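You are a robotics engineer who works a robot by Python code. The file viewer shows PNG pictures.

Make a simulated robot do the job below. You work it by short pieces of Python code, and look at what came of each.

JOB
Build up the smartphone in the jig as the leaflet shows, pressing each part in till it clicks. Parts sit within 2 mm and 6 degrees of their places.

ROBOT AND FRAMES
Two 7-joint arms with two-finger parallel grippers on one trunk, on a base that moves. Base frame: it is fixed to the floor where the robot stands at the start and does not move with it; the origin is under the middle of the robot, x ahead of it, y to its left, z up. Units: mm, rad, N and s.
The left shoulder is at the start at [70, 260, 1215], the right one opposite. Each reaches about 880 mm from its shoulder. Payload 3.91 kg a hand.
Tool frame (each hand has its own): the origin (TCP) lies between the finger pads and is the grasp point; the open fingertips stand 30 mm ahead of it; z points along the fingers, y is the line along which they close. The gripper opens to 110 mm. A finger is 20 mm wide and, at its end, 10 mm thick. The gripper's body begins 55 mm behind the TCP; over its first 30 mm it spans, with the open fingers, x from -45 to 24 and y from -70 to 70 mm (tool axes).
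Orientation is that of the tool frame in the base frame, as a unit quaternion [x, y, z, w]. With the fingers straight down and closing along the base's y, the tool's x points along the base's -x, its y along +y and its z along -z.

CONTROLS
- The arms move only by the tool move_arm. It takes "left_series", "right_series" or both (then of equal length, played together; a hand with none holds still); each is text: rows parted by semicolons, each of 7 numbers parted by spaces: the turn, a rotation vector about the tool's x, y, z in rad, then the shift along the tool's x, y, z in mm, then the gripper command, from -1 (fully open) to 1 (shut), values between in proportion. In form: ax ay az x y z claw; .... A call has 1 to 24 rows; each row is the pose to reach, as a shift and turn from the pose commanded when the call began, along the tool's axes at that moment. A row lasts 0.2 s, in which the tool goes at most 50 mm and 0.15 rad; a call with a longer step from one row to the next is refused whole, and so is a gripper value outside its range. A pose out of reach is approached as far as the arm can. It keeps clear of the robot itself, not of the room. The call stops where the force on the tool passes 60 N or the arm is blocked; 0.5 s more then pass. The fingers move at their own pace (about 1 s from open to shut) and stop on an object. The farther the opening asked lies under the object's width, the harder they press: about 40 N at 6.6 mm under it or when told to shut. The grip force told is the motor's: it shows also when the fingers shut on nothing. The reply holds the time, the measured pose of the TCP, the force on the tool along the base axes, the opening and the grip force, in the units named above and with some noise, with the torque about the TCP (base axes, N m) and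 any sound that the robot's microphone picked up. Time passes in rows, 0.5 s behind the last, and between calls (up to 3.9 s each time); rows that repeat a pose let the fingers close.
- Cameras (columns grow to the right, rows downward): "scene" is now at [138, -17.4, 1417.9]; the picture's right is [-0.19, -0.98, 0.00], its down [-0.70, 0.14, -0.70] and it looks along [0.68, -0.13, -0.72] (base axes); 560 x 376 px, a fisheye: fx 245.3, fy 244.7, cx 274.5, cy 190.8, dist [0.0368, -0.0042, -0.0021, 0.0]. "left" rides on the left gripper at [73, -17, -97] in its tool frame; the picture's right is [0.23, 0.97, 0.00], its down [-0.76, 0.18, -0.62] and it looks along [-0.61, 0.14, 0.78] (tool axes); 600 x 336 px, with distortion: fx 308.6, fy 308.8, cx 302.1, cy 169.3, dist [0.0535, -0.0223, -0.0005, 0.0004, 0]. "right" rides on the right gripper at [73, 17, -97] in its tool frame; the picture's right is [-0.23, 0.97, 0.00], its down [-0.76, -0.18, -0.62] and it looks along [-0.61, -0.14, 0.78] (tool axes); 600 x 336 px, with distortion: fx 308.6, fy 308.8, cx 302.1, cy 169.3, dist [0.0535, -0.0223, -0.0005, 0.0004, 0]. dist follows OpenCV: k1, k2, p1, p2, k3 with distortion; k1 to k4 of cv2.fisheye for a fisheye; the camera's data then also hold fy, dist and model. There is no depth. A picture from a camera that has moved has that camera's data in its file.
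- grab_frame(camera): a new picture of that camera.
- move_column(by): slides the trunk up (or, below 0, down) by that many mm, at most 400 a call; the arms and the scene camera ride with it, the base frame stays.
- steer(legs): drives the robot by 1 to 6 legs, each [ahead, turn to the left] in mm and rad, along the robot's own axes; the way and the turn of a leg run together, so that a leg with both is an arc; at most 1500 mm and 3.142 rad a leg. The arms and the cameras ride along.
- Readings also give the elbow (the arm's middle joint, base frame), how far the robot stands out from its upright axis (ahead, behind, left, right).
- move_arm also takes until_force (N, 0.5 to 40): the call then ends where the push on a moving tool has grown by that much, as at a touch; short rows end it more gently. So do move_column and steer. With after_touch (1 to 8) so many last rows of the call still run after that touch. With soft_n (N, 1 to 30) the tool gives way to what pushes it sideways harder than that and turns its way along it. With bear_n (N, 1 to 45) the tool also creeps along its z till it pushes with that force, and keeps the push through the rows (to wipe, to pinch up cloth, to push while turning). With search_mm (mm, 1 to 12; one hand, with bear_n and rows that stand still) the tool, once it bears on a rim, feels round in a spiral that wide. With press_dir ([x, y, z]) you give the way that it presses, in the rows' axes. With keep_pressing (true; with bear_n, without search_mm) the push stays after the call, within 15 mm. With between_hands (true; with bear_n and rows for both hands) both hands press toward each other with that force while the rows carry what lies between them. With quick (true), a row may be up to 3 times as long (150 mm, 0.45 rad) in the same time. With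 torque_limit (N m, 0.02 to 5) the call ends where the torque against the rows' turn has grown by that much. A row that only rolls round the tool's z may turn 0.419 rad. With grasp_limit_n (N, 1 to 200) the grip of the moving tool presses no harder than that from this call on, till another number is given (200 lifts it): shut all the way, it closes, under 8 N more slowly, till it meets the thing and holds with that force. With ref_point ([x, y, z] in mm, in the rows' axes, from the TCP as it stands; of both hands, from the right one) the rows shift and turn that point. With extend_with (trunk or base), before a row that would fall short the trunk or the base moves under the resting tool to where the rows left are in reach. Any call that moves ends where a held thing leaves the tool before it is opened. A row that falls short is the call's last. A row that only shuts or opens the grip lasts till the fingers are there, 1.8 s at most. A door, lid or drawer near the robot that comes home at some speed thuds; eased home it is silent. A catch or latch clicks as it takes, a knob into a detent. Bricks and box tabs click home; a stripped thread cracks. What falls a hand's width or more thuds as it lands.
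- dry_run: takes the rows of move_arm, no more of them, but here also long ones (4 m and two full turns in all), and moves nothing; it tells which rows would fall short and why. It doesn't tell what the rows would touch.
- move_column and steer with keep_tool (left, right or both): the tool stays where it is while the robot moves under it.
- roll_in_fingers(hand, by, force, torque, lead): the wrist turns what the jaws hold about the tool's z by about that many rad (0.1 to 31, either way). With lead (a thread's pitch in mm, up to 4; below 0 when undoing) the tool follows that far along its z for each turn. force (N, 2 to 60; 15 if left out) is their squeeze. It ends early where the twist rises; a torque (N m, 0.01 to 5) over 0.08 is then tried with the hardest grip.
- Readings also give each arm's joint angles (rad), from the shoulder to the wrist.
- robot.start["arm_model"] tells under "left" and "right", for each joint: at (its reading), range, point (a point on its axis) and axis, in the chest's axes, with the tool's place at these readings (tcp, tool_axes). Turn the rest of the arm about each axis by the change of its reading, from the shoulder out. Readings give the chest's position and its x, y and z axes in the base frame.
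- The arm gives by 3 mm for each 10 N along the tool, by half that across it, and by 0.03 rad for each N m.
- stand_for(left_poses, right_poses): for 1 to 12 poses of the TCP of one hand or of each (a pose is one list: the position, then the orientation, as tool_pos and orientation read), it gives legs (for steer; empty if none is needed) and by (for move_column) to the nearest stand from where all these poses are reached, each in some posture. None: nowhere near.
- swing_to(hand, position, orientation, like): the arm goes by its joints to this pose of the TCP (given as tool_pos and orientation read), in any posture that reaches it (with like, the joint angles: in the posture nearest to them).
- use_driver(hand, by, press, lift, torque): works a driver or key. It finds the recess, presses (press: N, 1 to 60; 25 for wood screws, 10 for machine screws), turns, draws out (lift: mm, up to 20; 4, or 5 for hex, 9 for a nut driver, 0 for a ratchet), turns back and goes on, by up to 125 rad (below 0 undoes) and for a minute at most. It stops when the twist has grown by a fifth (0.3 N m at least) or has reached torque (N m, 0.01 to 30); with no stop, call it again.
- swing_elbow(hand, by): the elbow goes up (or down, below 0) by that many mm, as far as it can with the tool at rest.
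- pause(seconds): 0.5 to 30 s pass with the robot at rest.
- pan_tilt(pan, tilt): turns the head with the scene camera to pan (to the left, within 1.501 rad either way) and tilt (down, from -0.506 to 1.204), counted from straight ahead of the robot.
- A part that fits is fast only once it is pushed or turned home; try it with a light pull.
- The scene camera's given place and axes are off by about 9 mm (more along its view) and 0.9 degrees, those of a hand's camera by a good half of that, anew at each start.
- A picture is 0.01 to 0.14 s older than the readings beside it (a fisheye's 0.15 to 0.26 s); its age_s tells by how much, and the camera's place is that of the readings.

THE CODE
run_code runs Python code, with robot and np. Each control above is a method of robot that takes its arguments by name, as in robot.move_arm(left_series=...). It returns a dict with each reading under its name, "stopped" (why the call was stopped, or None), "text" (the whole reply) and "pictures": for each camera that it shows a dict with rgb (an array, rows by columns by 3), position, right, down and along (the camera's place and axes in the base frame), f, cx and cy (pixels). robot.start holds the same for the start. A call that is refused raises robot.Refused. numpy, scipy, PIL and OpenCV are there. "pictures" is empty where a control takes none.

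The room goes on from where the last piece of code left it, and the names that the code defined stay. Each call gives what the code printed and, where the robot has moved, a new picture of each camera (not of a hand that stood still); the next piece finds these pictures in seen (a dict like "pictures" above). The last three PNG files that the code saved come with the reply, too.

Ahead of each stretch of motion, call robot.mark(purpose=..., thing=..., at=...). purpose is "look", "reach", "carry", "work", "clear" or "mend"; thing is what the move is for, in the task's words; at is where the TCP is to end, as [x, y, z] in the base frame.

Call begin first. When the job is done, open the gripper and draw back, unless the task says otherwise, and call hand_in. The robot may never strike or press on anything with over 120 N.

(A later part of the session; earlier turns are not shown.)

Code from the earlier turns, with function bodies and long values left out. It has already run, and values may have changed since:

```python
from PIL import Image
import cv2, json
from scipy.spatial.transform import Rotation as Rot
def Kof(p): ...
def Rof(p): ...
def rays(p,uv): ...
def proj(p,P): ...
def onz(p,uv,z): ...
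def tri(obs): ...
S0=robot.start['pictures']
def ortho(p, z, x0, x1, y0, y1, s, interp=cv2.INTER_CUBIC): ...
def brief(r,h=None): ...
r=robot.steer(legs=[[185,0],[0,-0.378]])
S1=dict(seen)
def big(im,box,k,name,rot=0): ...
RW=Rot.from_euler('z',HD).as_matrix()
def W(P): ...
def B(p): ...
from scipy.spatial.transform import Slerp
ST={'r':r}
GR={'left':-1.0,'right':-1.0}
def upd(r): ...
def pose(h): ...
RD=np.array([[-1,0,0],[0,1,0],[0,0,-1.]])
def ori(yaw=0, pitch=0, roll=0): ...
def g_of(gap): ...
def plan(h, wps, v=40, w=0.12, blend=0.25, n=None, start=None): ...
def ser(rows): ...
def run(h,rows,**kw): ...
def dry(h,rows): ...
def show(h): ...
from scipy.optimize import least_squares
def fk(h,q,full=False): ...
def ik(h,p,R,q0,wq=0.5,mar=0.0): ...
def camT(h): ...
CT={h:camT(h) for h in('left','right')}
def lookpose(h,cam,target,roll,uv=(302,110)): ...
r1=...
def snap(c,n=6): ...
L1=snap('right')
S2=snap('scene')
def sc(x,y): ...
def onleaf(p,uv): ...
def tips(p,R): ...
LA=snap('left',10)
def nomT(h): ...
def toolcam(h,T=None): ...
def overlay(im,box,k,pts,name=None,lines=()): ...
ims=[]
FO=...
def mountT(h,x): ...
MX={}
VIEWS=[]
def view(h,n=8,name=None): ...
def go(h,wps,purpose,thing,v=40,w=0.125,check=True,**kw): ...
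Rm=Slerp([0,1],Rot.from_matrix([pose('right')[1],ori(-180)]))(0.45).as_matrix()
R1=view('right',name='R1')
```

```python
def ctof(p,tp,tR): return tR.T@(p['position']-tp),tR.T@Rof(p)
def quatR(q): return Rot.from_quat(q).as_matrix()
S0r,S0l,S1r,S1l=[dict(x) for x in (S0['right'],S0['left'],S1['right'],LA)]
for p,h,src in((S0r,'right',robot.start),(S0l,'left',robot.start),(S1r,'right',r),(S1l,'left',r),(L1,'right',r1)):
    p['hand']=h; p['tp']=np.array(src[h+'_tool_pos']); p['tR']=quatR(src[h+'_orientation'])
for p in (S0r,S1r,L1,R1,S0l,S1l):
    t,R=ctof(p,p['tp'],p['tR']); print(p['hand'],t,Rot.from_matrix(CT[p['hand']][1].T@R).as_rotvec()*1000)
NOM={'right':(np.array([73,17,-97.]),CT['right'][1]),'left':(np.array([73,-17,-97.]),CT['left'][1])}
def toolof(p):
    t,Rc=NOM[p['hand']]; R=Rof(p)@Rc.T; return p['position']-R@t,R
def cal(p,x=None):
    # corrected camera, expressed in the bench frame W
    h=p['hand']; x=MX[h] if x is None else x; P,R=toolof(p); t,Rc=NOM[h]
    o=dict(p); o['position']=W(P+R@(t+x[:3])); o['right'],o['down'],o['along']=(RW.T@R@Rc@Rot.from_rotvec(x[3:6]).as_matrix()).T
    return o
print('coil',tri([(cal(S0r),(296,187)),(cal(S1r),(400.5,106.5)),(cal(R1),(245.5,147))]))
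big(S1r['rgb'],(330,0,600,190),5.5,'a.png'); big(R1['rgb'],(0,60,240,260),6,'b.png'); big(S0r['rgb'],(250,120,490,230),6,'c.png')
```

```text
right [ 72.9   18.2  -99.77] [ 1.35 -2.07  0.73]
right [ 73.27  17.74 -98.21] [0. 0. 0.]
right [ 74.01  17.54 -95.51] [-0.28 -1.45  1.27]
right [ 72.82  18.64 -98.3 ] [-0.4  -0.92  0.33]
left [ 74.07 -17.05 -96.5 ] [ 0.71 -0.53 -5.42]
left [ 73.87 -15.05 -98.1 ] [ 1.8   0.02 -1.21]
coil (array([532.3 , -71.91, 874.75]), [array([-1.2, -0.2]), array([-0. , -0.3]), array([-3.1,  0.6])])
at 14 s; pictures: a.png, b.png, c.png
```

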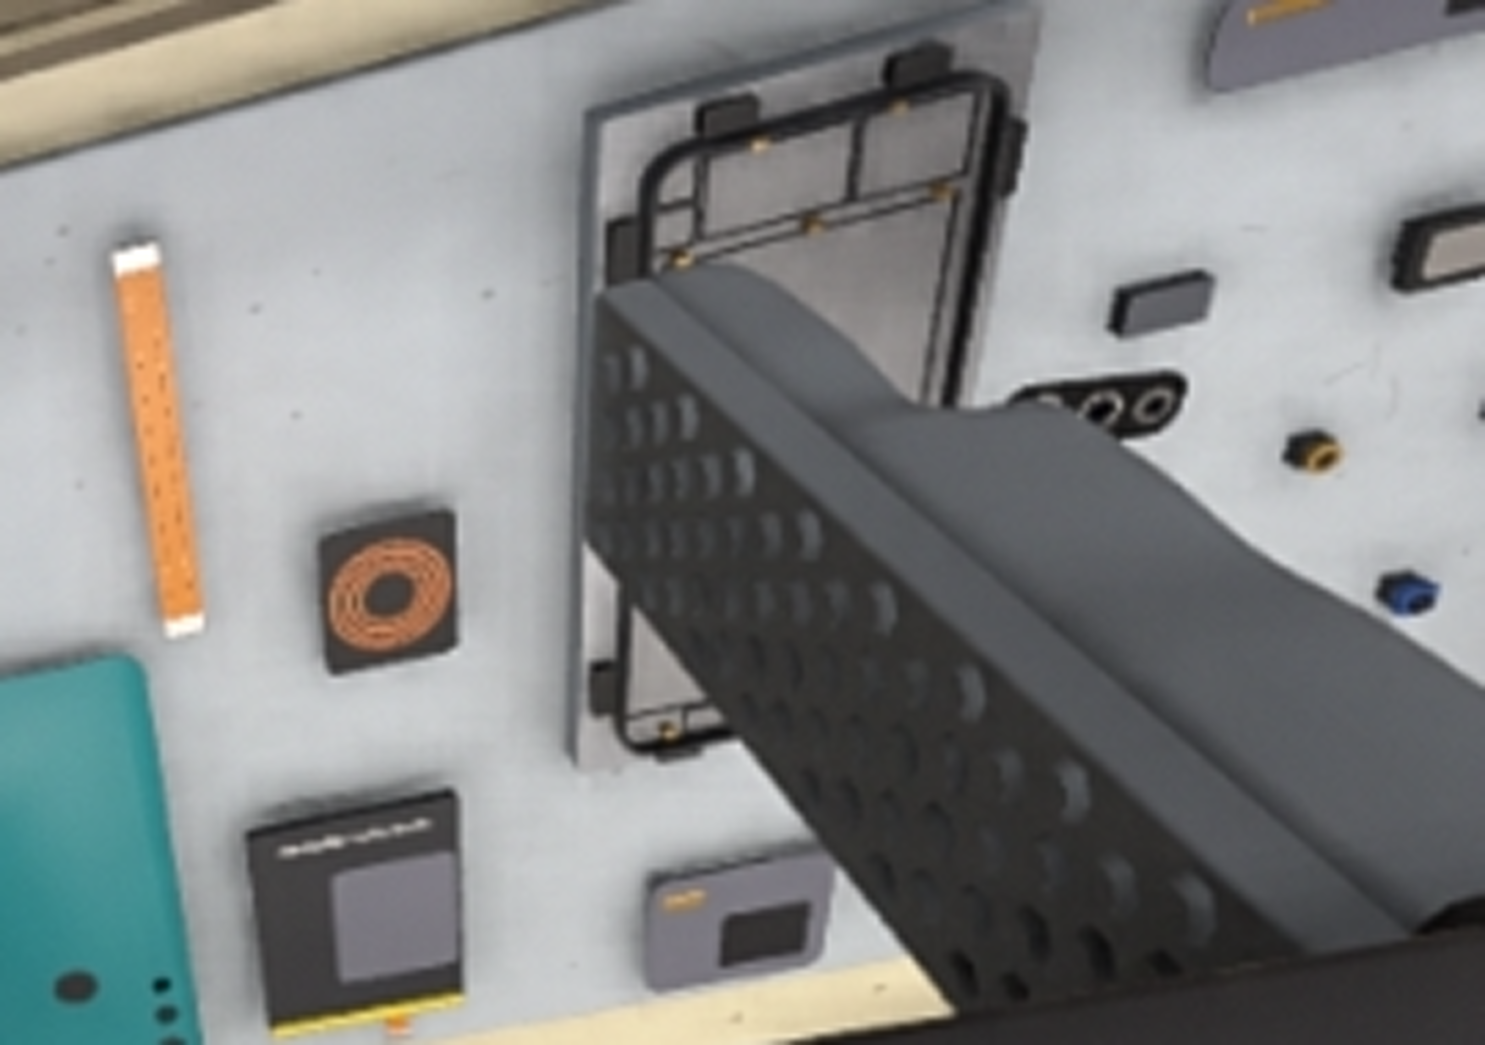

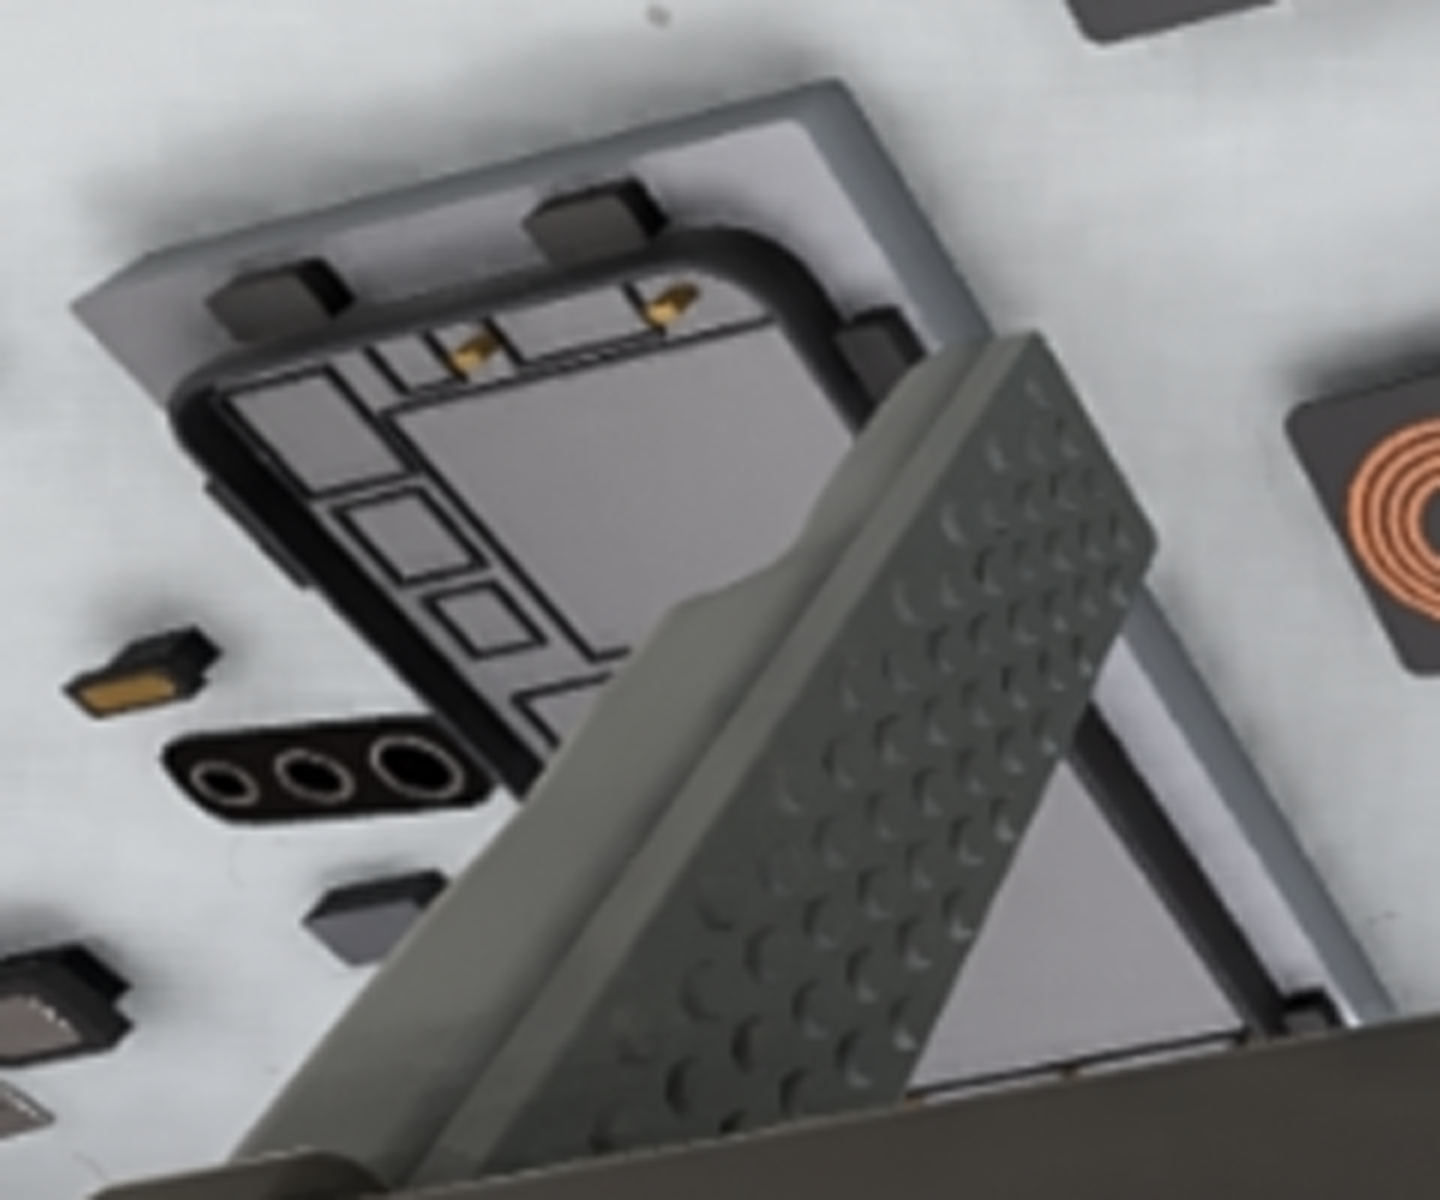

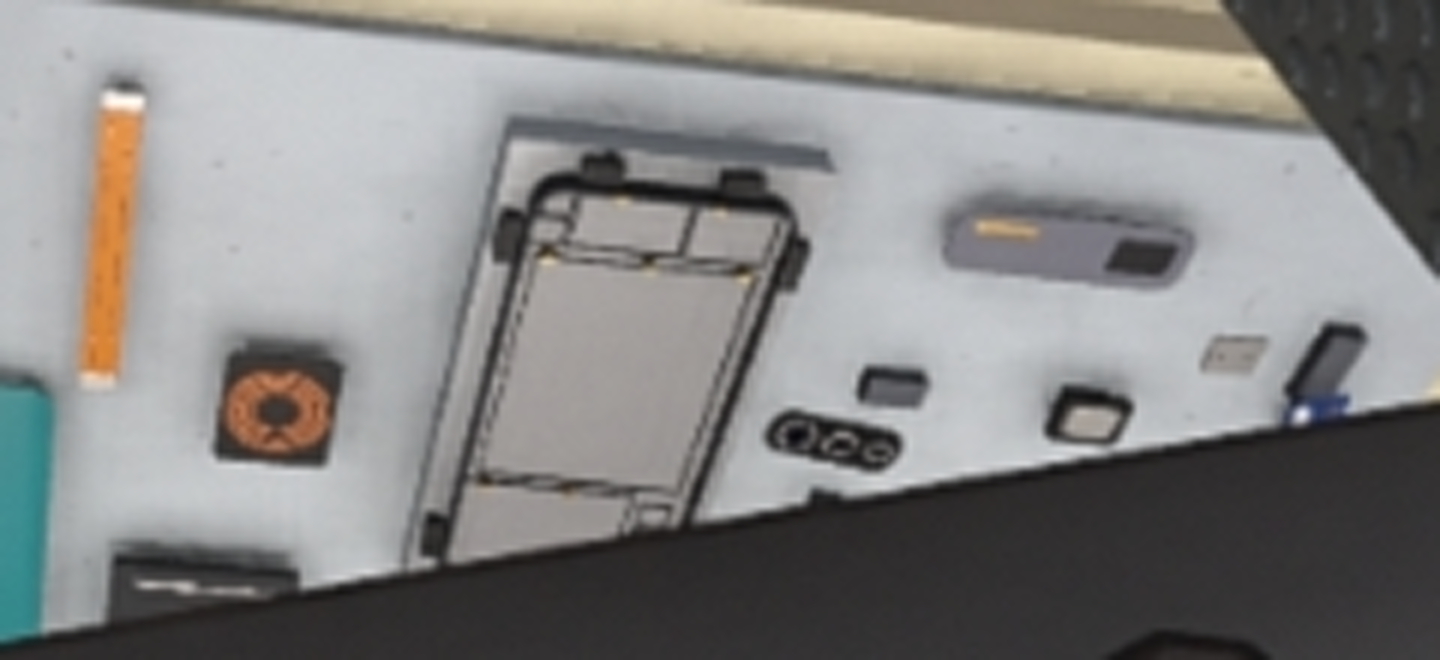

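```python
print(tri([(cal(S1r),(451.1,132.3)),(cal(R1),(109.9,111.6))]))
X,_=tri([(cal(S1r),(451.1,132.3)),(cal(R1),(109.9,111.6))])
if X[2]<895:
    go('right',[(B([570,0,945]),ori(-180),None)],'look','frame in the jig')
    R2=view('right',name='R2'); big(R2['rgb'],(150,0,450,230),5,'a.png')
```

```text
(array([587.05,  -4.56, 888.15]), [array([-1.7, -0.5]), array([-4.5,  0.9])])
right W [569.21  -2.5  943.6 ] ypr [-179.79    0.13    0.09] F [0.8, 0.3, -0.3] gap 110.3 gf 0.1 stop None t 15.3 q [1.751, -0.094, -1.972, 1.215, -1.237, 0.307, -0.25]
at 15 s; pictures: scene, right, a.png
```

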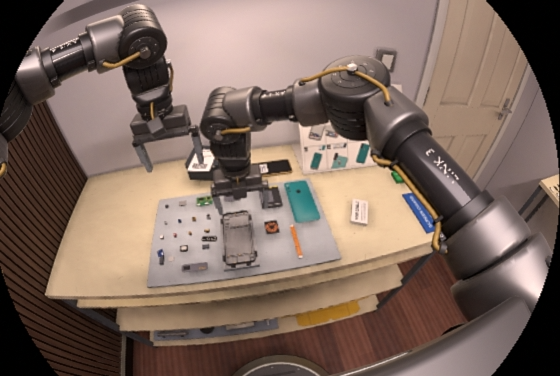

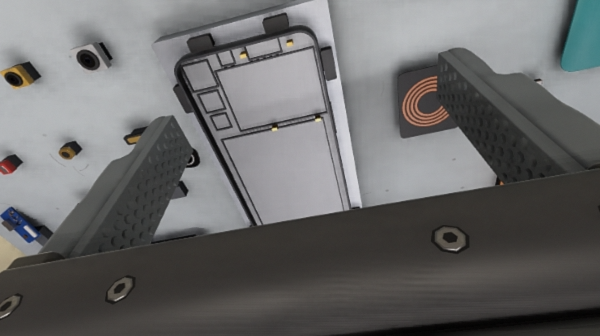

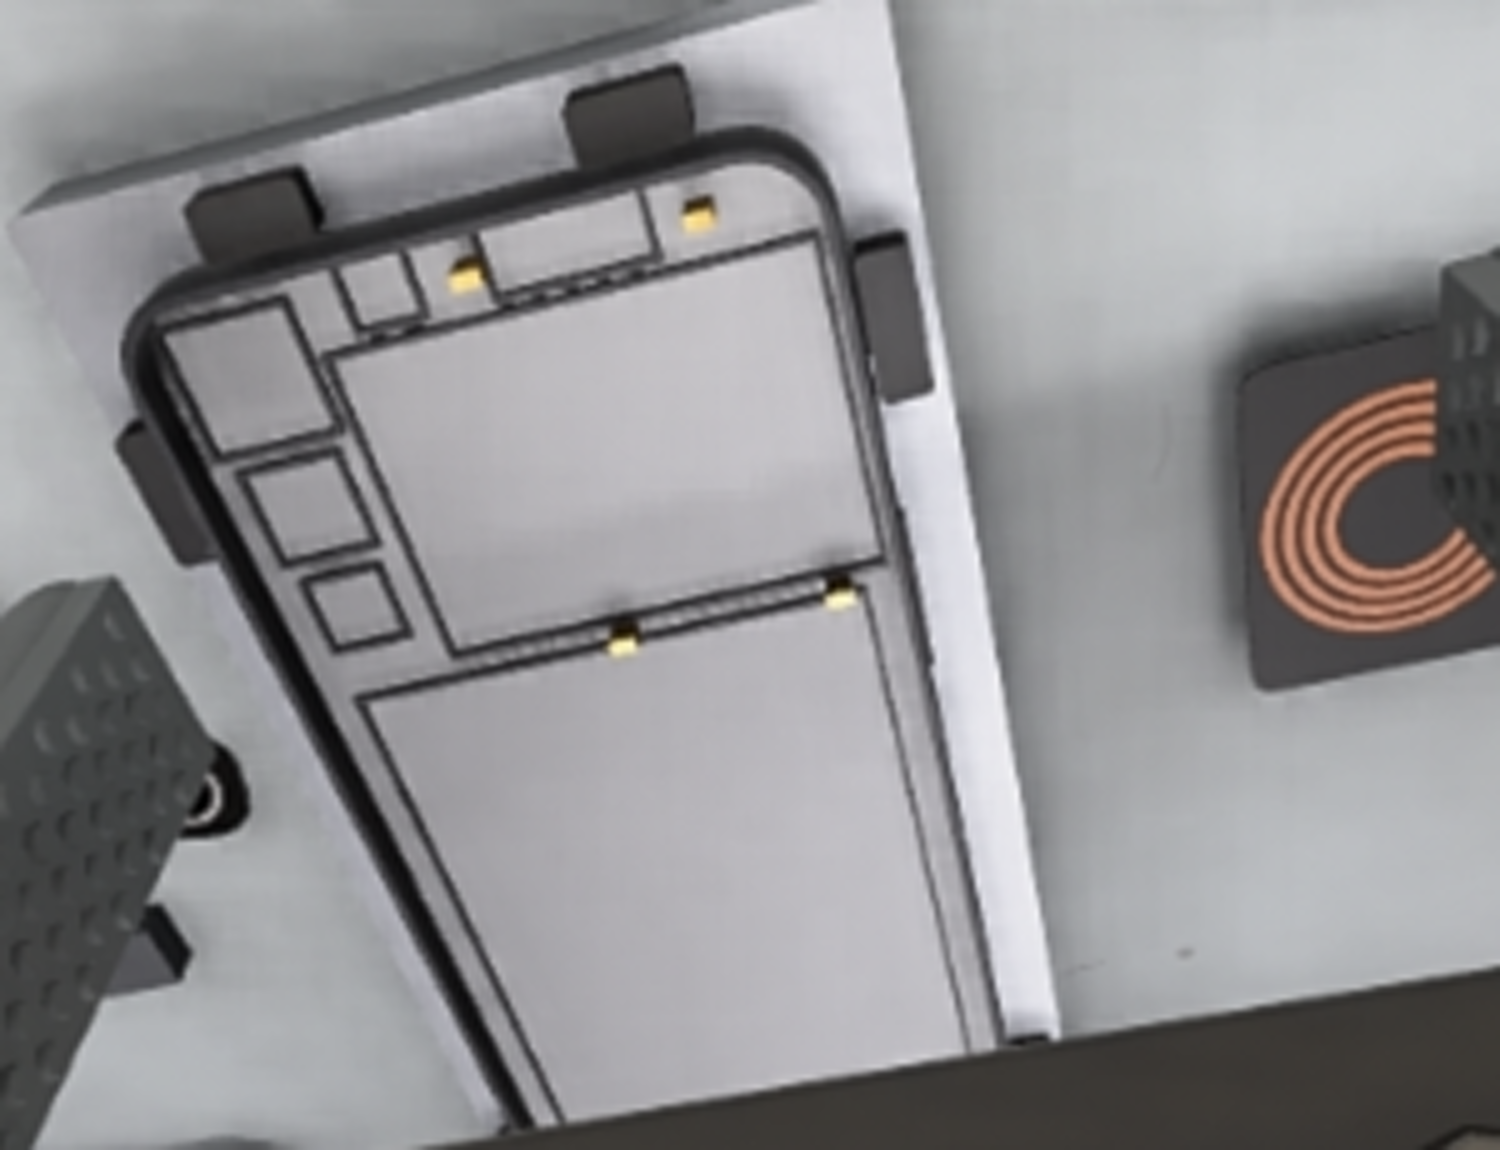

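```python
go('right',[(B([490,-15,948]),ori(-270),None)],'look','frame in the jig')
R3=view('right',name='R3'); big(R3['rgb'],(130,0,560,230),3.6,'a.png')
```

```text
right W [490.46 -14.73 949.9 ] ypr [90.06 -0.19 -0.13] F [0.4, 1.1, 0.0] gap 110.3 gf 0.1 stop None t 18.6 q [1.789, 0.012, -1.915, 1.644, -1.213, 0.19, 1.63]
at 19 s; pictures: scene, right, a.png
```

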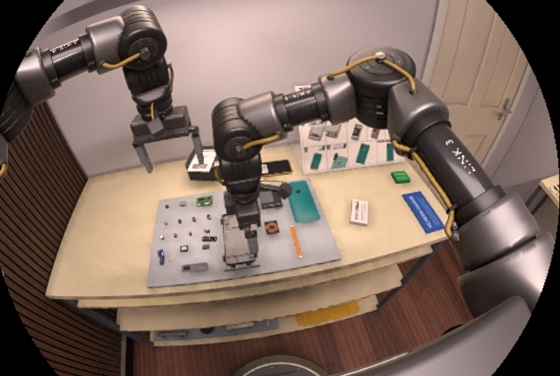

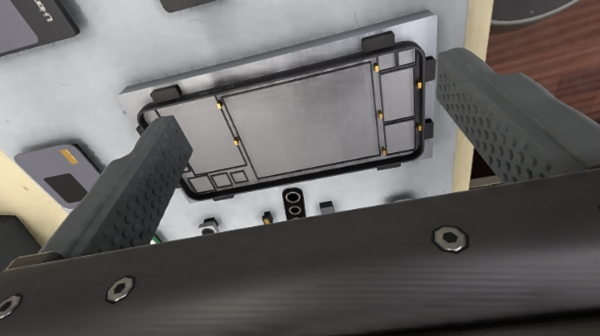

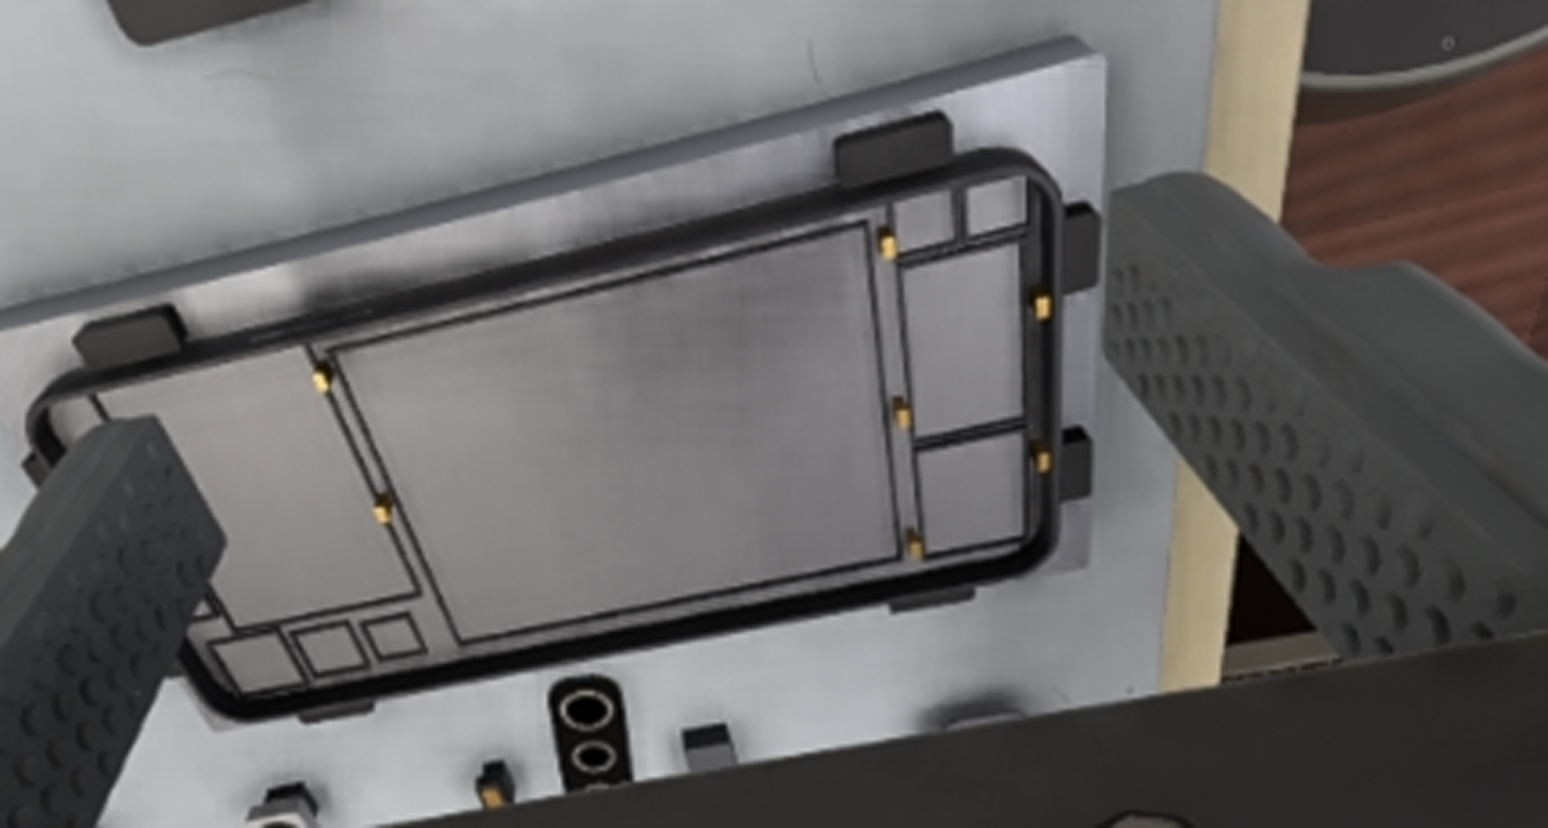

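```python
def cv_(x0,y0,k): return lambda x,y:(x0+(x+.5)/k-.5,y0+(y+.5)/k-.5)
c2=cv_(150,0,5); c3=cv_(130,0,3.6); c1=cv_(0,60,6); cs=cv_(330,0,5.5)
OBS=[]
def add(p,c,d):
    for k,v in d.items(): OBS.append((p,k,np.array(c(*v))))
add(R2,c2,dict(bFL=(330,357),bFR=(816,233),bNR=(882,560),bNL=(455,655),aFR=(285,298),aNR=(338,427),aNL=(220,462),BFL=(240,473),BFR=(337,449),BNR=(378,541),BNL=(283,566),CFL=(301,578),CFR=(379,563),CNR=(409,634),CNL=(335,651),tFL=(360,698),tFR=(866,586),fNL=(359,331),eNL=(502,296),
   s1=(466,281),s2=(698,220),s3=(623,645),s4=(839,598),jFL=(8,222)))
add(R3,c3,dict(tFR=(333,351),tFL=(462,642),tNL=(899,558),tNR=(866,222),bNR=(308,345),bNL=(418,594),CFR=(362,620),CNR=(409,614),CNL=(426,651),CFL=(378,659),BFR=(290,631),BNR=(348,621),BNL=(367,668),BFL=(312,678),aFR=(210,644),aNR=(277,630),
   s3=(382,514),s4=(320,383),s5=(914,550),s6=(902,417),s7=(888,250),s8=(1042,466),s9=(1043,312),jNR=(1103,57),bz1=(586,709),bz2=(594,756)))
add(R1,c1,dict(bFL=(384,415),bNL=(593,660),aFR=(330,368),aNR=(417,479),aNL=(307,497),BFL=(334,505),BFR=(421,484),BNR=(481,565),BNL=(396,587),CFL=(426,596),CFR=(497,581),CNR=(546,645),CNL=(478,659),tFL=(518,696),eNL=(522,364),fNL=(404,392),s1=(466,361),s2=(661,316),jFL=(70,305),jFR=(800,118),bz1=(417,768),bz2=(315,778)))
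add(S1r,cs,dict(s5=(941,192),s6=(814,225),s7=(682,261),s8=(899,107),s9=(758,146),s2=(668,731),jNR=(598,122),bz2=(1100,410)))
OBS+= [(S1r,'coil',np.array([400.4,107.6])),(R1,'coil',np.array([245.5,147])),(R2,'coil',np.array(c2(1410,500)))]
OBS=[o for o in OBS if not(o[0] is R2 and o[1]=='coil')]
def ba(OBS,hands,fw=0.6,verbose=True,dpose=0.0):
    from collections import Counter
    cnt=Counter(k for p,k,u in OBS); ob=[o for o in OBS if cnt[o[1]]>1]; names=sorted({o[1] for o in ob})
    X0=np.array([tri([(cal(p),u) for p,k,u in ob if k==n])[0] for n in names])
    vs=[]; 
    for p,k,u in ob:
        if not any(p is q for q in vs): vs.append(p)
    grp=[(q,[names.index(k) for p,k,u in ob if p is q],np.array([u for p,k,u in ob if p is q])) for q in vs]
    nh=len(hands)
    def f(x):
        M={h:x[6*i:6*i+6] for i,h in enumerate(hands)}; X=x[6*nh:].reshape(-1,3); res=[]
        for q,idx,uv in grp: res.append((proj(cal(q,M[q['hand']]),X[idx])-uv).ravel()/0.35)
        for h in hands:
            t,Rc=NOM[h]; p=toolcam(h,(t+M[h][:3],Rc@Rot.from_rotvec(M[h][3:]).as_matrix()))
            res+= [(proj(p,[a for a,b in FO[h]])-np.array([b for a,b in FO[h]])).ravel()/fw,M[h][:3]/6,M[h][3:]/0.012]
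        return np.concatenate(res)
    x0=np.r_[np.concatenate([MX[h] for h in hands]),X0.ravel()]
    s=least_squares(f,x0,x_scale='jac',loss='soft_l1',f_scale=2)
    M={h:s.x[6*i:6*i+6] for i,h in enumerate(hands)}; X=dict(zip(names,s.x[6*nh:].reshape(-1,3)))
    if verbose:
        cov=np.linalg.inv(s.jac.T@s.jac); sd=np.sqrt(np.diag(cov))
        for i,h in enumerate(hands):
            print(h,M[h][:3],np.degrees(M[h][3:]),'sd',sd[6*i:6*i+3],np.degrees(sd[6*i+3:6*i+6]))
            t,Rc=NOM[h]; p=toolcam(h,(t+M[h][:3],Rc@Rot.from_rotvec(M[h][3:]).as_matrix())); print(' finger res',(proj(p,[a for a,b in FO[h]])-np.array([b for a,b in FO[h]])).ravel())
        for q,idx,uv in grp:
            e=proj(cal(q,M[q['hand']]),np.array([X[names[i]] for i in idx]))-uv; print(q.get('name'),len(e),'mean',e.mean(0),'sd',e.std(0))
    return M,X
M,X=ba(OBS,['right'],fw=50)
M,X=ba(OBS,['right'])
for k in X: print(k,X[k])
```

```text
right [-14.78  -2.94   0.05] [ 0.39 -0.05  1.  ] sd [0.28 0.13 5.76] [0.09 0.03 0.04]
 finger res [  2.11  -9.82   2.56  -7.13  -7.55 -10.19  -6.41  -7.7 ]
R2 23 mean [-0.02  0.01] sd [0.34 0.25]
R3 24 mean [-0.    0.06] sd [0.18 0.34]
R1 22 mean [ 0.01 -0.06] sd [0.2  0.34]
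None 9 mean [-0.01 -0.1 ] sd [0.5  0.27]
right [-14.35  -3.03   7.58] [ 0.28 -0.04  1.03] sd [0.27 0.12 0.36] [0.09 0.03 0.04]
 finger res [-2.92 -1.44 -1.21  1.92 -0.72 -3.75 -0.27  0.14]
R2 23 mean [0.04 0.01] sd [0.31 0.23]
R3 24 mean [0.02 0.15] sd [0.17 0.34]
R1 22 mean [ 0.01 -0.13] sd [0.21 0.34]
None 9 mean [-0.08 -0.16] sd [0.48 0.33]
BFL [569.95  55.92 872.55]
BFR [569.75  44.68 871.7 ]
BNL [558.4   56.05 873.24]
BNR [558.14  44.89 871.97]
CFL [555.85  55.14 871.94]
CFR [555.41  45.68 871.53]
CNL [545.9   55.23 872.29]
CNR [545.85  45.73 872.18]
aFR [586.    43.43 871.74]
aNL [571.76  57.49 872.97]
aNR [571.82  43.45 872.15]
bFL [579.52  41.1  872.74]
bNL [542.28  41.22 872.78]
bNR [541.81 -10.67 872.39]
bz1 [523.29  90.96 858.31]
bz2 [525.46 105.62 858.75]
coil [529.67 -72.04 865.63]
eNL [581.61  21.08 873.57]
fNL [581.36  37.11 872.5 ]
jFL [598.65  68.78 868.25]
jNR [419.9  -22.23 872.23]
s1 [584.93  23.14 877.57]
s2 [585.05  -1.   877.99]
s3 [540.7   20.39 876.51]
s4 [540.81  -5.59 876.97]
s5 [452.01  48.89 879.32]
s6 [451.87  21.78 879.76]
s7 [451.87  -6.91 881.7 ]
s8 [430.44  36.55 880.07]
s9 [430.68   7.91 882.06]
tFL [538.65  55.35 871.5 ]
tFR [538.62  -8.38 871.76]
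at 19 s; pictures: none, as the robot has not moved
```

```python
for hw,hg in ((9.1,55.1),(9.1,54.5),(9.1,55.7)):
    for h in FO: FO[h]=[((np.sign(a[0])*hw,np.sign(a[1])*hg,30),b) for a,b in FO[h]]
    print(hw,hg); M,X=ba(OBS,['right'])
for h in FO: FO[h]=[((np.sign(a[0])*9.1,np.sign(a[1])*55.1,30),b) for a,b in FO[h]]
M,X=ba(OBS,['right'],verbose=False); MX['right']=M['right']
def orthoW(p,z,u0,u1,v0,v1,s): return ortho(cal(p),z,u0,u1,v0,v1,s)
a=[orthoW(p,872.3,415,605,-30,80,5) for p in (R1,R2,R3)]
Image.fromarray(np.hstack(a)).save('a.png')
```

```text
9.1 55.1
right [-14.41  -3.03   7.65] [ 0.31 -0.04  1.01] sd [0.26 0.12 0.32] [0.09 0.03 0.04]
 finger res [-1.95  0.45 -2.2   0.45 -0.72 -1.25 -0.14 -1.72]
R2 23 mean [0.04 0.02] sd [0.31 0.23]
R3 24 mean [0.02 0.15] sd [0.18 0.35]
R1 22 mean [ 0.01 -0.14] sd [0.2  0.35]
None 9 mean [-0.07 -0.14] sd [0.47 0.3 ]
9.1 54.5
right [-14.64  -3.12   8.31] [ 0.35 -0.03  1.01] sd [0.25 0.13 0.34] [0.08 0.03 0.04]
 finger res [-1.22  0.65 -1.45  0.83 -1.57 -0.61 -0.91 -0.94]
R2 23 mean [ 0.06 -0.  ] sd [0.33 0.24]
R3 24 mean [0.04 0.12] sd [0.19 0.34]
R1 22 mean [-0.03 -0.11] sd [0.2  0.34]
None 9 mean [-0.02 -0.11] sd [0.5  0.26]
9.1 55.7
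right [-14.19  -2.93   6.88] [ 0.26 -0.04  1.02] sd [0.27 0.12 0.31] [0.09 0.03 0.04]
 finger res [-2.62  0.13 -2.91 -0.05 -0.02 -1.99  0.5  -2.62]
R2 23 mean [0.01 0.04] sd [0.3  0.22]
R3 24 mean [-0.    0.17] sd [0.16 0.36]
R1 22 mean [ 0.04 -0.16] sd [0.22 0.35]
None 9 mean [-0.14 -0.17] sd [0.45 0.33]
at 19 s; pictures: a.png
```

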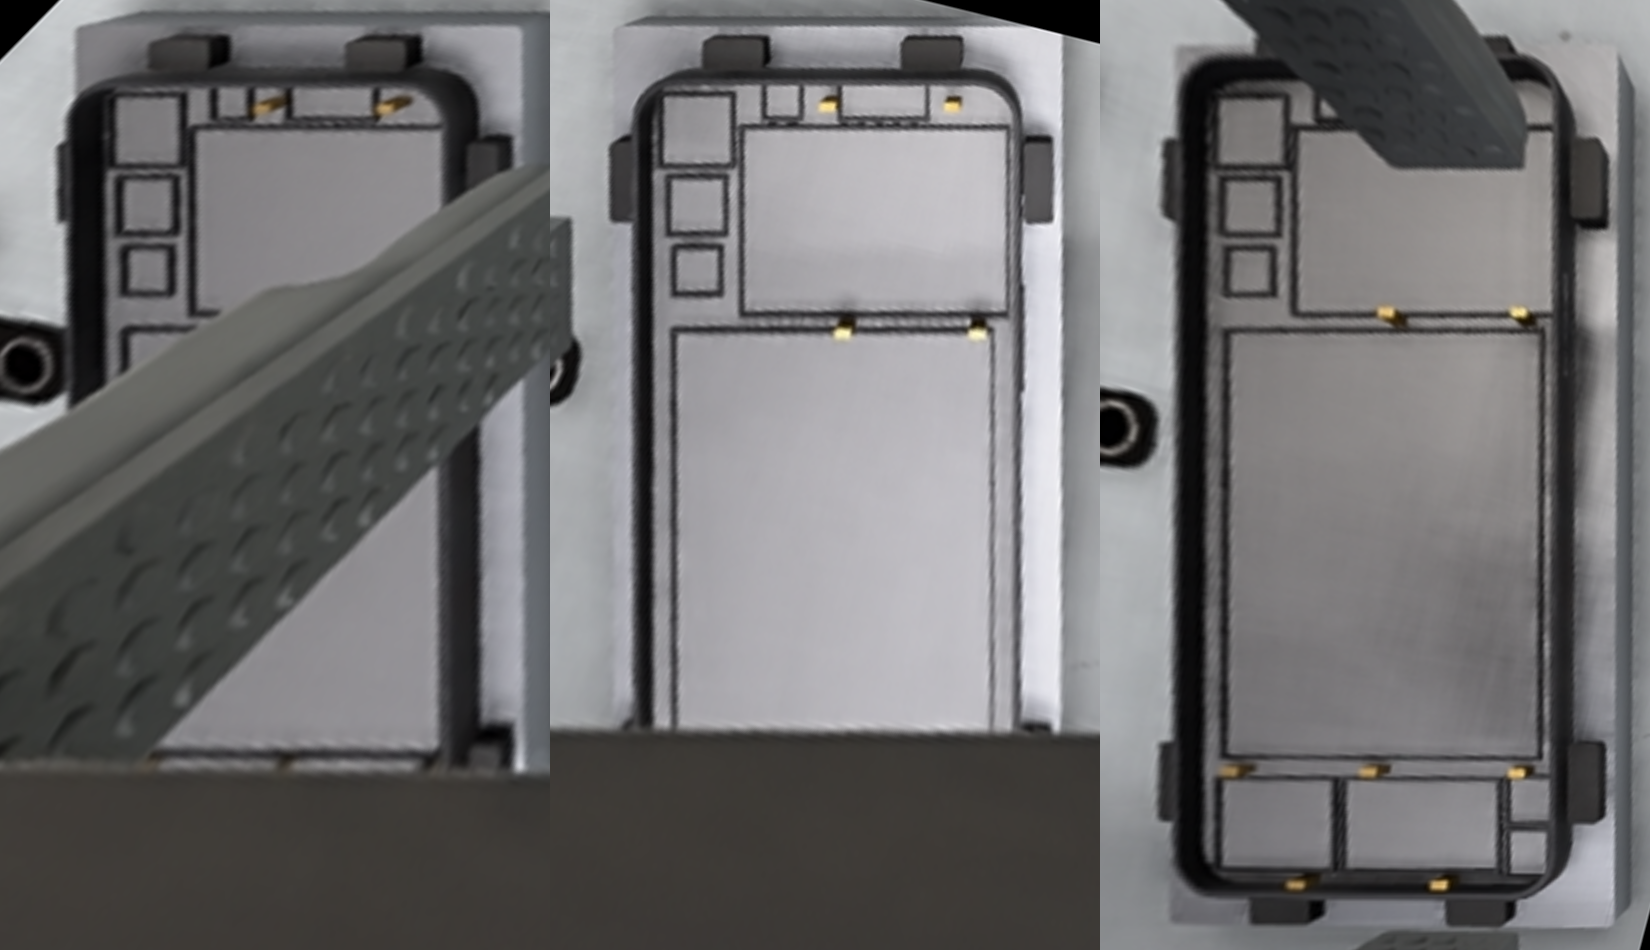

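```python
Q={'R1':[1.833, 0.194, -2.012, 1.391, -1.23, 0.318, -0.37],'R2':[1.751, -0.094, -1.972, 1.215, -1.237, 0.307, -0.25],'R3':[1.789, 0.012, -1.915, 1.644, -1.213, 0.19, 1.63]}
def ypr(R): return Rot.from_matrix(RW.T@R@RD.T).as_euler('ZYX',degrees=True)
for p in (R1,R2,R3):
    P,R=toolof(p); Pf,Rf=fk('right',Q[p['name']]); print(p['name'],'cam',W(P),ypr(R),'read',W(p['tp']),ypr(p['tR']),'fk',W(Pf),ypr(Rf))
print(W(toolof(R2)[0])-W(toolof(R1)[0]),W(toolof(R3)[0])-W(toolof(R2)[0]))
for i in range(5):
    g=robot.grab_frame(camera='right')['pictures']['right']; print(g['position'],g['right'].tolist(),g['age_s'])
print(ST['chest position'],ST['chest axes'],ST['robot x, y, heading'])
d=robot.dry_run(right_series='0 0 0 0 0 0 -1'); print({k:v for k,v in d.items() if k!='pictures'})
```

```text
R1 cam [ 590.95 -131.1   974.74] [179.71   0.25   0.15] read [ 591.15 -129.57  973.4 ] [179.76   0.27   0.18] fk [ 591.1  -129.25  975.53] [179.66   0.19  -0.01]
R2 cam [569.75  -2.57 945.45] [-179.86    0.4     0.13] read [569.21  -2.5  943.6 ] [-179.79    0.13    0.09] fk [568.51  -1.14 946.09] [-179.77    0.22    0.09]
R3 cam [490.21 -15.16 949.58] [89.95  0.02 -0.02] read [490.46 -14.73 949.9 ] [90.06 -0.19 -0.13] fk [490.68 -12.8  950.08] [89.93 -0.13 -0.16]
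[-21.2  128.53 -29.28] [-79.53 -12.59   4.12]
[ 590.5 -257.5 1046.6] [-0.8216, 0.57, -0.0014] 0.055
[ 590.5 -257.5 1046.6] [-0.8216, 0.57, -0.0014] 0.055
[ 590.5 -257.5 1046.6] [-0.8216, 0.57, -0.0014] 0.055
[ 590.5 -257.5 1046.6] [-0.8216, 0.57, -0.0014] 0.055
[ 590.5 -257.5 1046.6] [-0.8216, 0.57, -0.0014] 0.055
[184.2, 0.4, 1217.9] [[0.9292, -0.3695, -0.0006], [0.3695, 0.9292, 0.0003], [0.0004, -0.0005, 1.0]] [183.2, -1.5, -0.378]
{'stopped': None, 'text': 'every row is in reach', 'every row is in reach': ''}
at 19 s; pictures: scene
```

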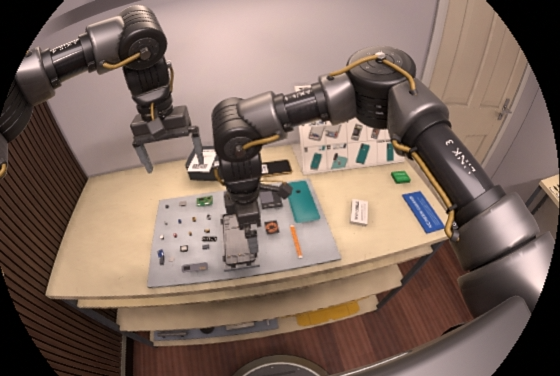

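```python
import time
def pose(h):
    p=robot.grab_frame(camera=h)['pictures'][h]; p['hand']=h; return toolof(p)
t0=time.time(); pose('left'); print(time.time()-t0)
def grid(a,u1,v1,s,step=10,lab=50):
    a=a.copy(); H,Wd=a.shape[:2]
    for u in range(int(u1//step*step),int(u1-H/s),-step):
        y=int(round((u1-u)*s-.5)); cv2.line(a,(0,y),(10 if u%lab else 20,y),(255,0,0),1)
        if u%lab==0: cv2.putText(a,str(u),(22,y+4),0,.45,(255,0,0),1,cv2.LINE_AA)
    for v in range(int(v1//step*step),int(v1-Wd/s),-step):
        x=int(round((v1-v)*s-.5)); cv2.line(a,(x,0),(x,10 if v%lab else 20),(255,0,0),1)
        if v%lab==0: cv2.putText(a,str(v),(x-12,34),0,.45,(255,0,0),1,cv2.LINE_AA)
    return a
S1l['name']='S1l'
a=[grid(orthoW(p,866,400,720,0,280,2.8),720,280,2.8) for p in (S0l,S1l)]
Image.fromarray(np.hstack(a)).save('a.png')
big(S0l['rgb'],(50,10,260,230),5,'b.png'); big(S1l['rgb'],(140,0,440,150),5,'c.png')
```

```text
0.7601947784423828
at 19 s; pictures: a.png, b.png, c.png
```

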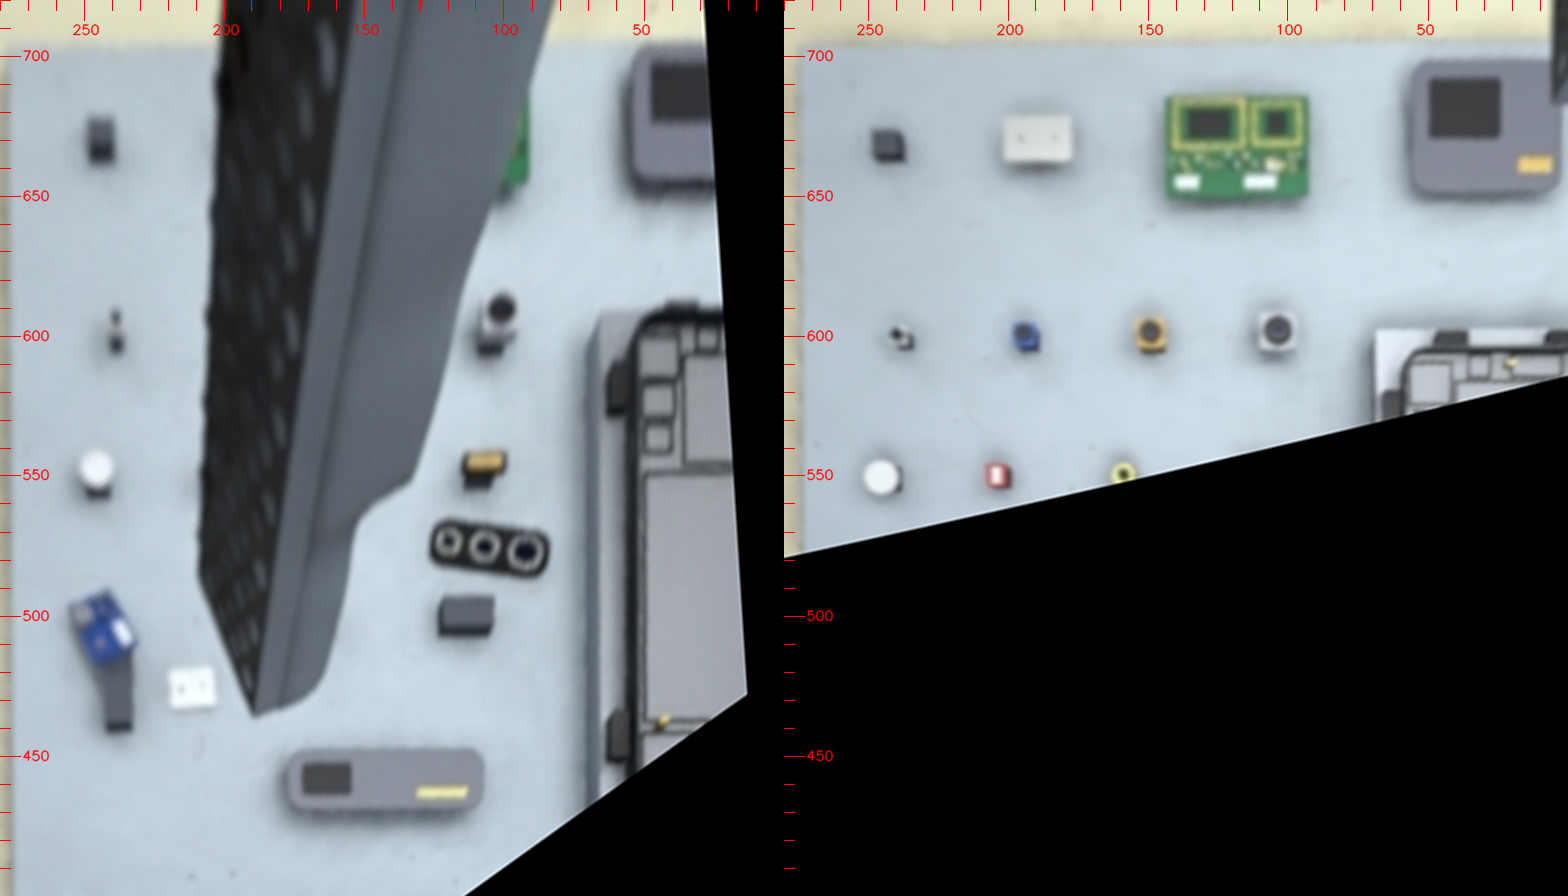

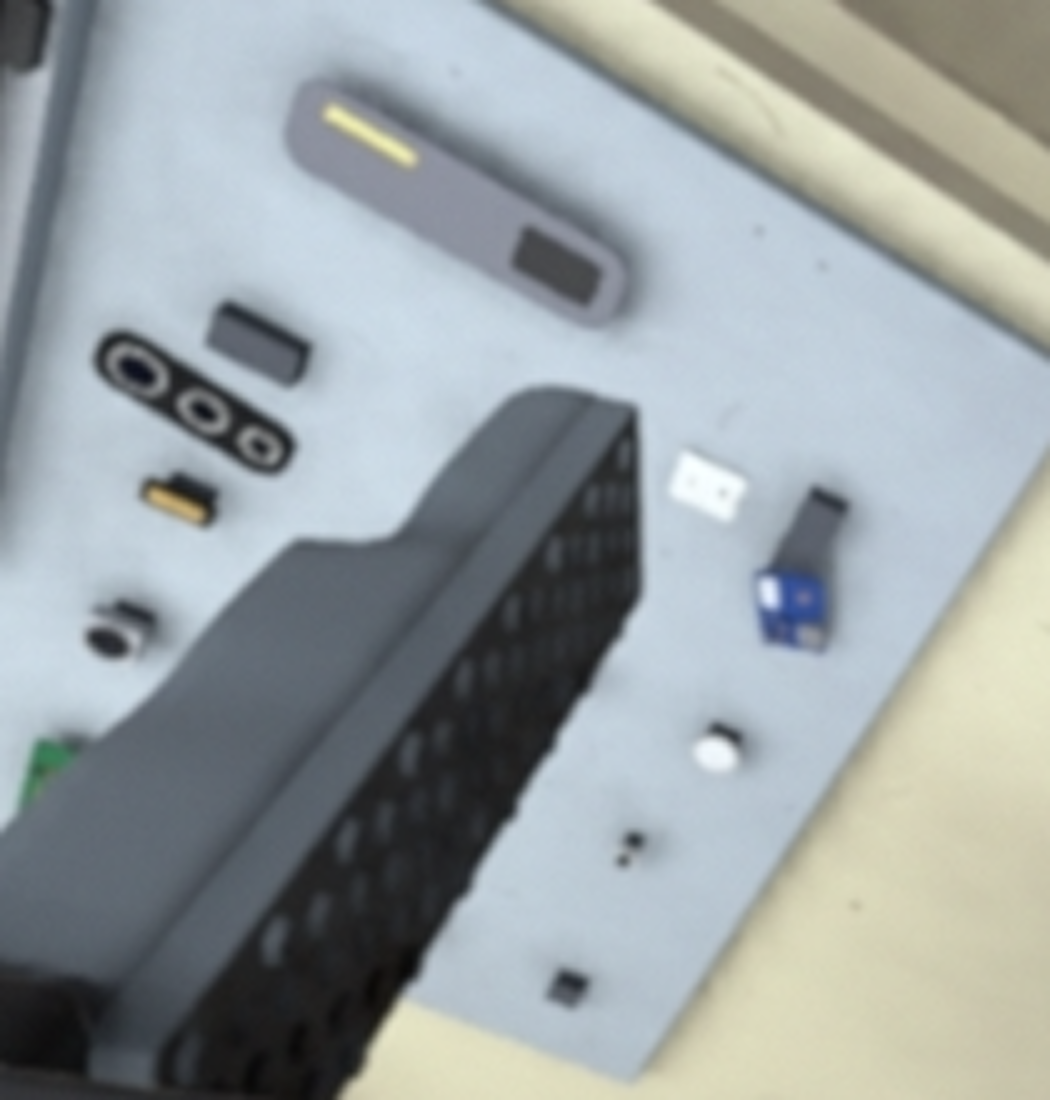

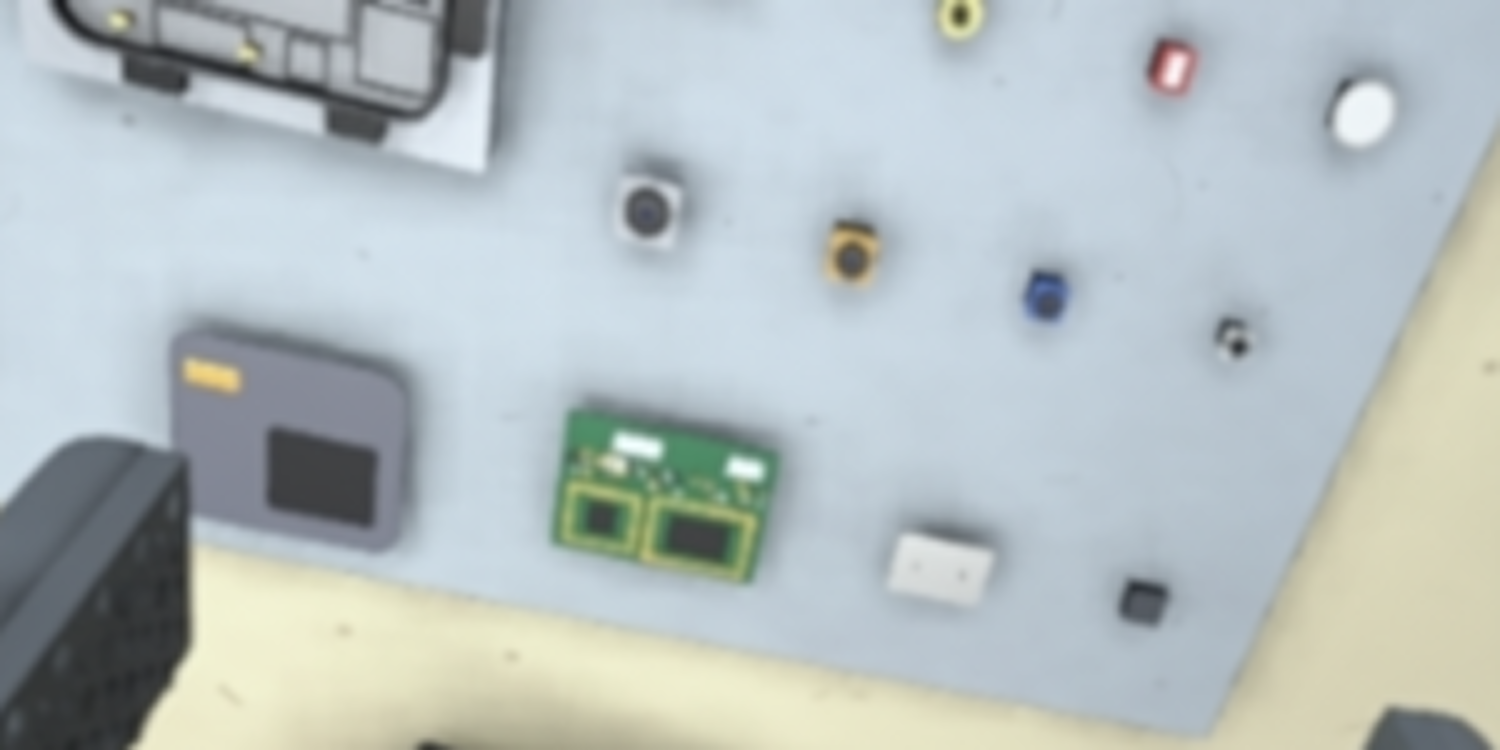

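```python
print('box',W(onz(S2,[(189,179.5),(221,179.5)],856)), onz(cal(S1l),[(222,148),(297,172)],856))
def go2(wl,wr,purpose,thing,v=40,w=0.125,**kw):
    sl,sr=pose('left'),pose('right')
    n=max(len(plan('left',wl,v=v,w=w,start=sl)),len(plan('right',wr,v=v,w=w,start=sr)))
    a=plan('left',wl,v=v,w=w,n=n,start=sl); b=plan('right',wr,v=v,w=w,n=n,start=sr)
    t=robot.dry_run(left_series=ser(a),right_series=ser(b))['text']
    if not t.startswith('every'): print('NOT MOVED:',t); return None
    hh=kw.pop('main','left'); last=[x[0] for x in (wl if hh=='left' else wr) if x[0] is not None][-1]
    robot.mark(purpose=purpose,thing=thing,at=[float(x) for x in last])
    r=robot.move_arm(left_series=ser(a),right_series=ser(b),**kw); GR['left']=float(a[-1][6]); GR['right']=float(b[-1][6]); upd(r); show('left'); show('right'); return r
def show(h):
    p,R=pose(h); print(h,'W',W(p),'ypr',ypr(R),'F',ST[h+'_wrist_force'],'gap',ST[h+'_finger_gap'],'gf',ST[h+'_grasp_force'],'stop',ST['stopped'],'t',ST['time_s'],'q',ST[h+'_joint angles'])
RWAIT=(B([515,-150,985]),ori(-270,28))
c=cal({**R3,'position':RWAIT[0]+RWAIT[1]@NOM['right'][0],**dict(zip(('right','down','along'),(RWAIT[1]@NOM['right'][1]).T))})
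print(c['position'],proj(c,[[590,60,875],[590,-15,875],[428,60,875],[428,-15,875]]))
```

```text
box [[781.43 158.14 856.  ]
 [757.78  45.29 856.  ]] [[762.41  61.61 856.  ]
 [780.87 174.2  856.  ]]
[ 501.03 -243.68 1036.38] [[264.4  157.47]
 [238.45 123.64]
 [409.95 126.93]
 [419.83  81.82]]
at 19 s; pictures: none, as the robot has not moved
```

```python
go2([(B([655,125,945]),ori(-90),g_of(56))],[(RWAIT[0],RWAIT[1],None)],'reach','main board')
V1=view('left',name='V1'); R4=view('right',4,name='R4')
big(V1['rgb'],(130,0,480,240),4.4,'a.png'); big(R4['rgb'],(150,40,480,230),4.6,'b.png')
```

```text
left W [655.23 125.86 945.07] ypr [-89.82  -0.14  -0.37] F [-0.4, 0.6, 0.0] gap 55.9 gf 0.1 stop None t 22.4 q [1.794, 0.003, -2.272, 0.981, -1.08, 0.569, 1.04]
right W [ 515.42 -149.74  985.13] ypr [ 89.82 -27.87   0.18] F [-0.9, 0.3, 0.5] gap 110.3 gf 0.1 stop None t 22.4 q [1.745, 0.665, -1.824, 1.88, -0.925, 0.248, 1.283]
at 22 s; pictures: scene, right, left, a.png, b.png
```

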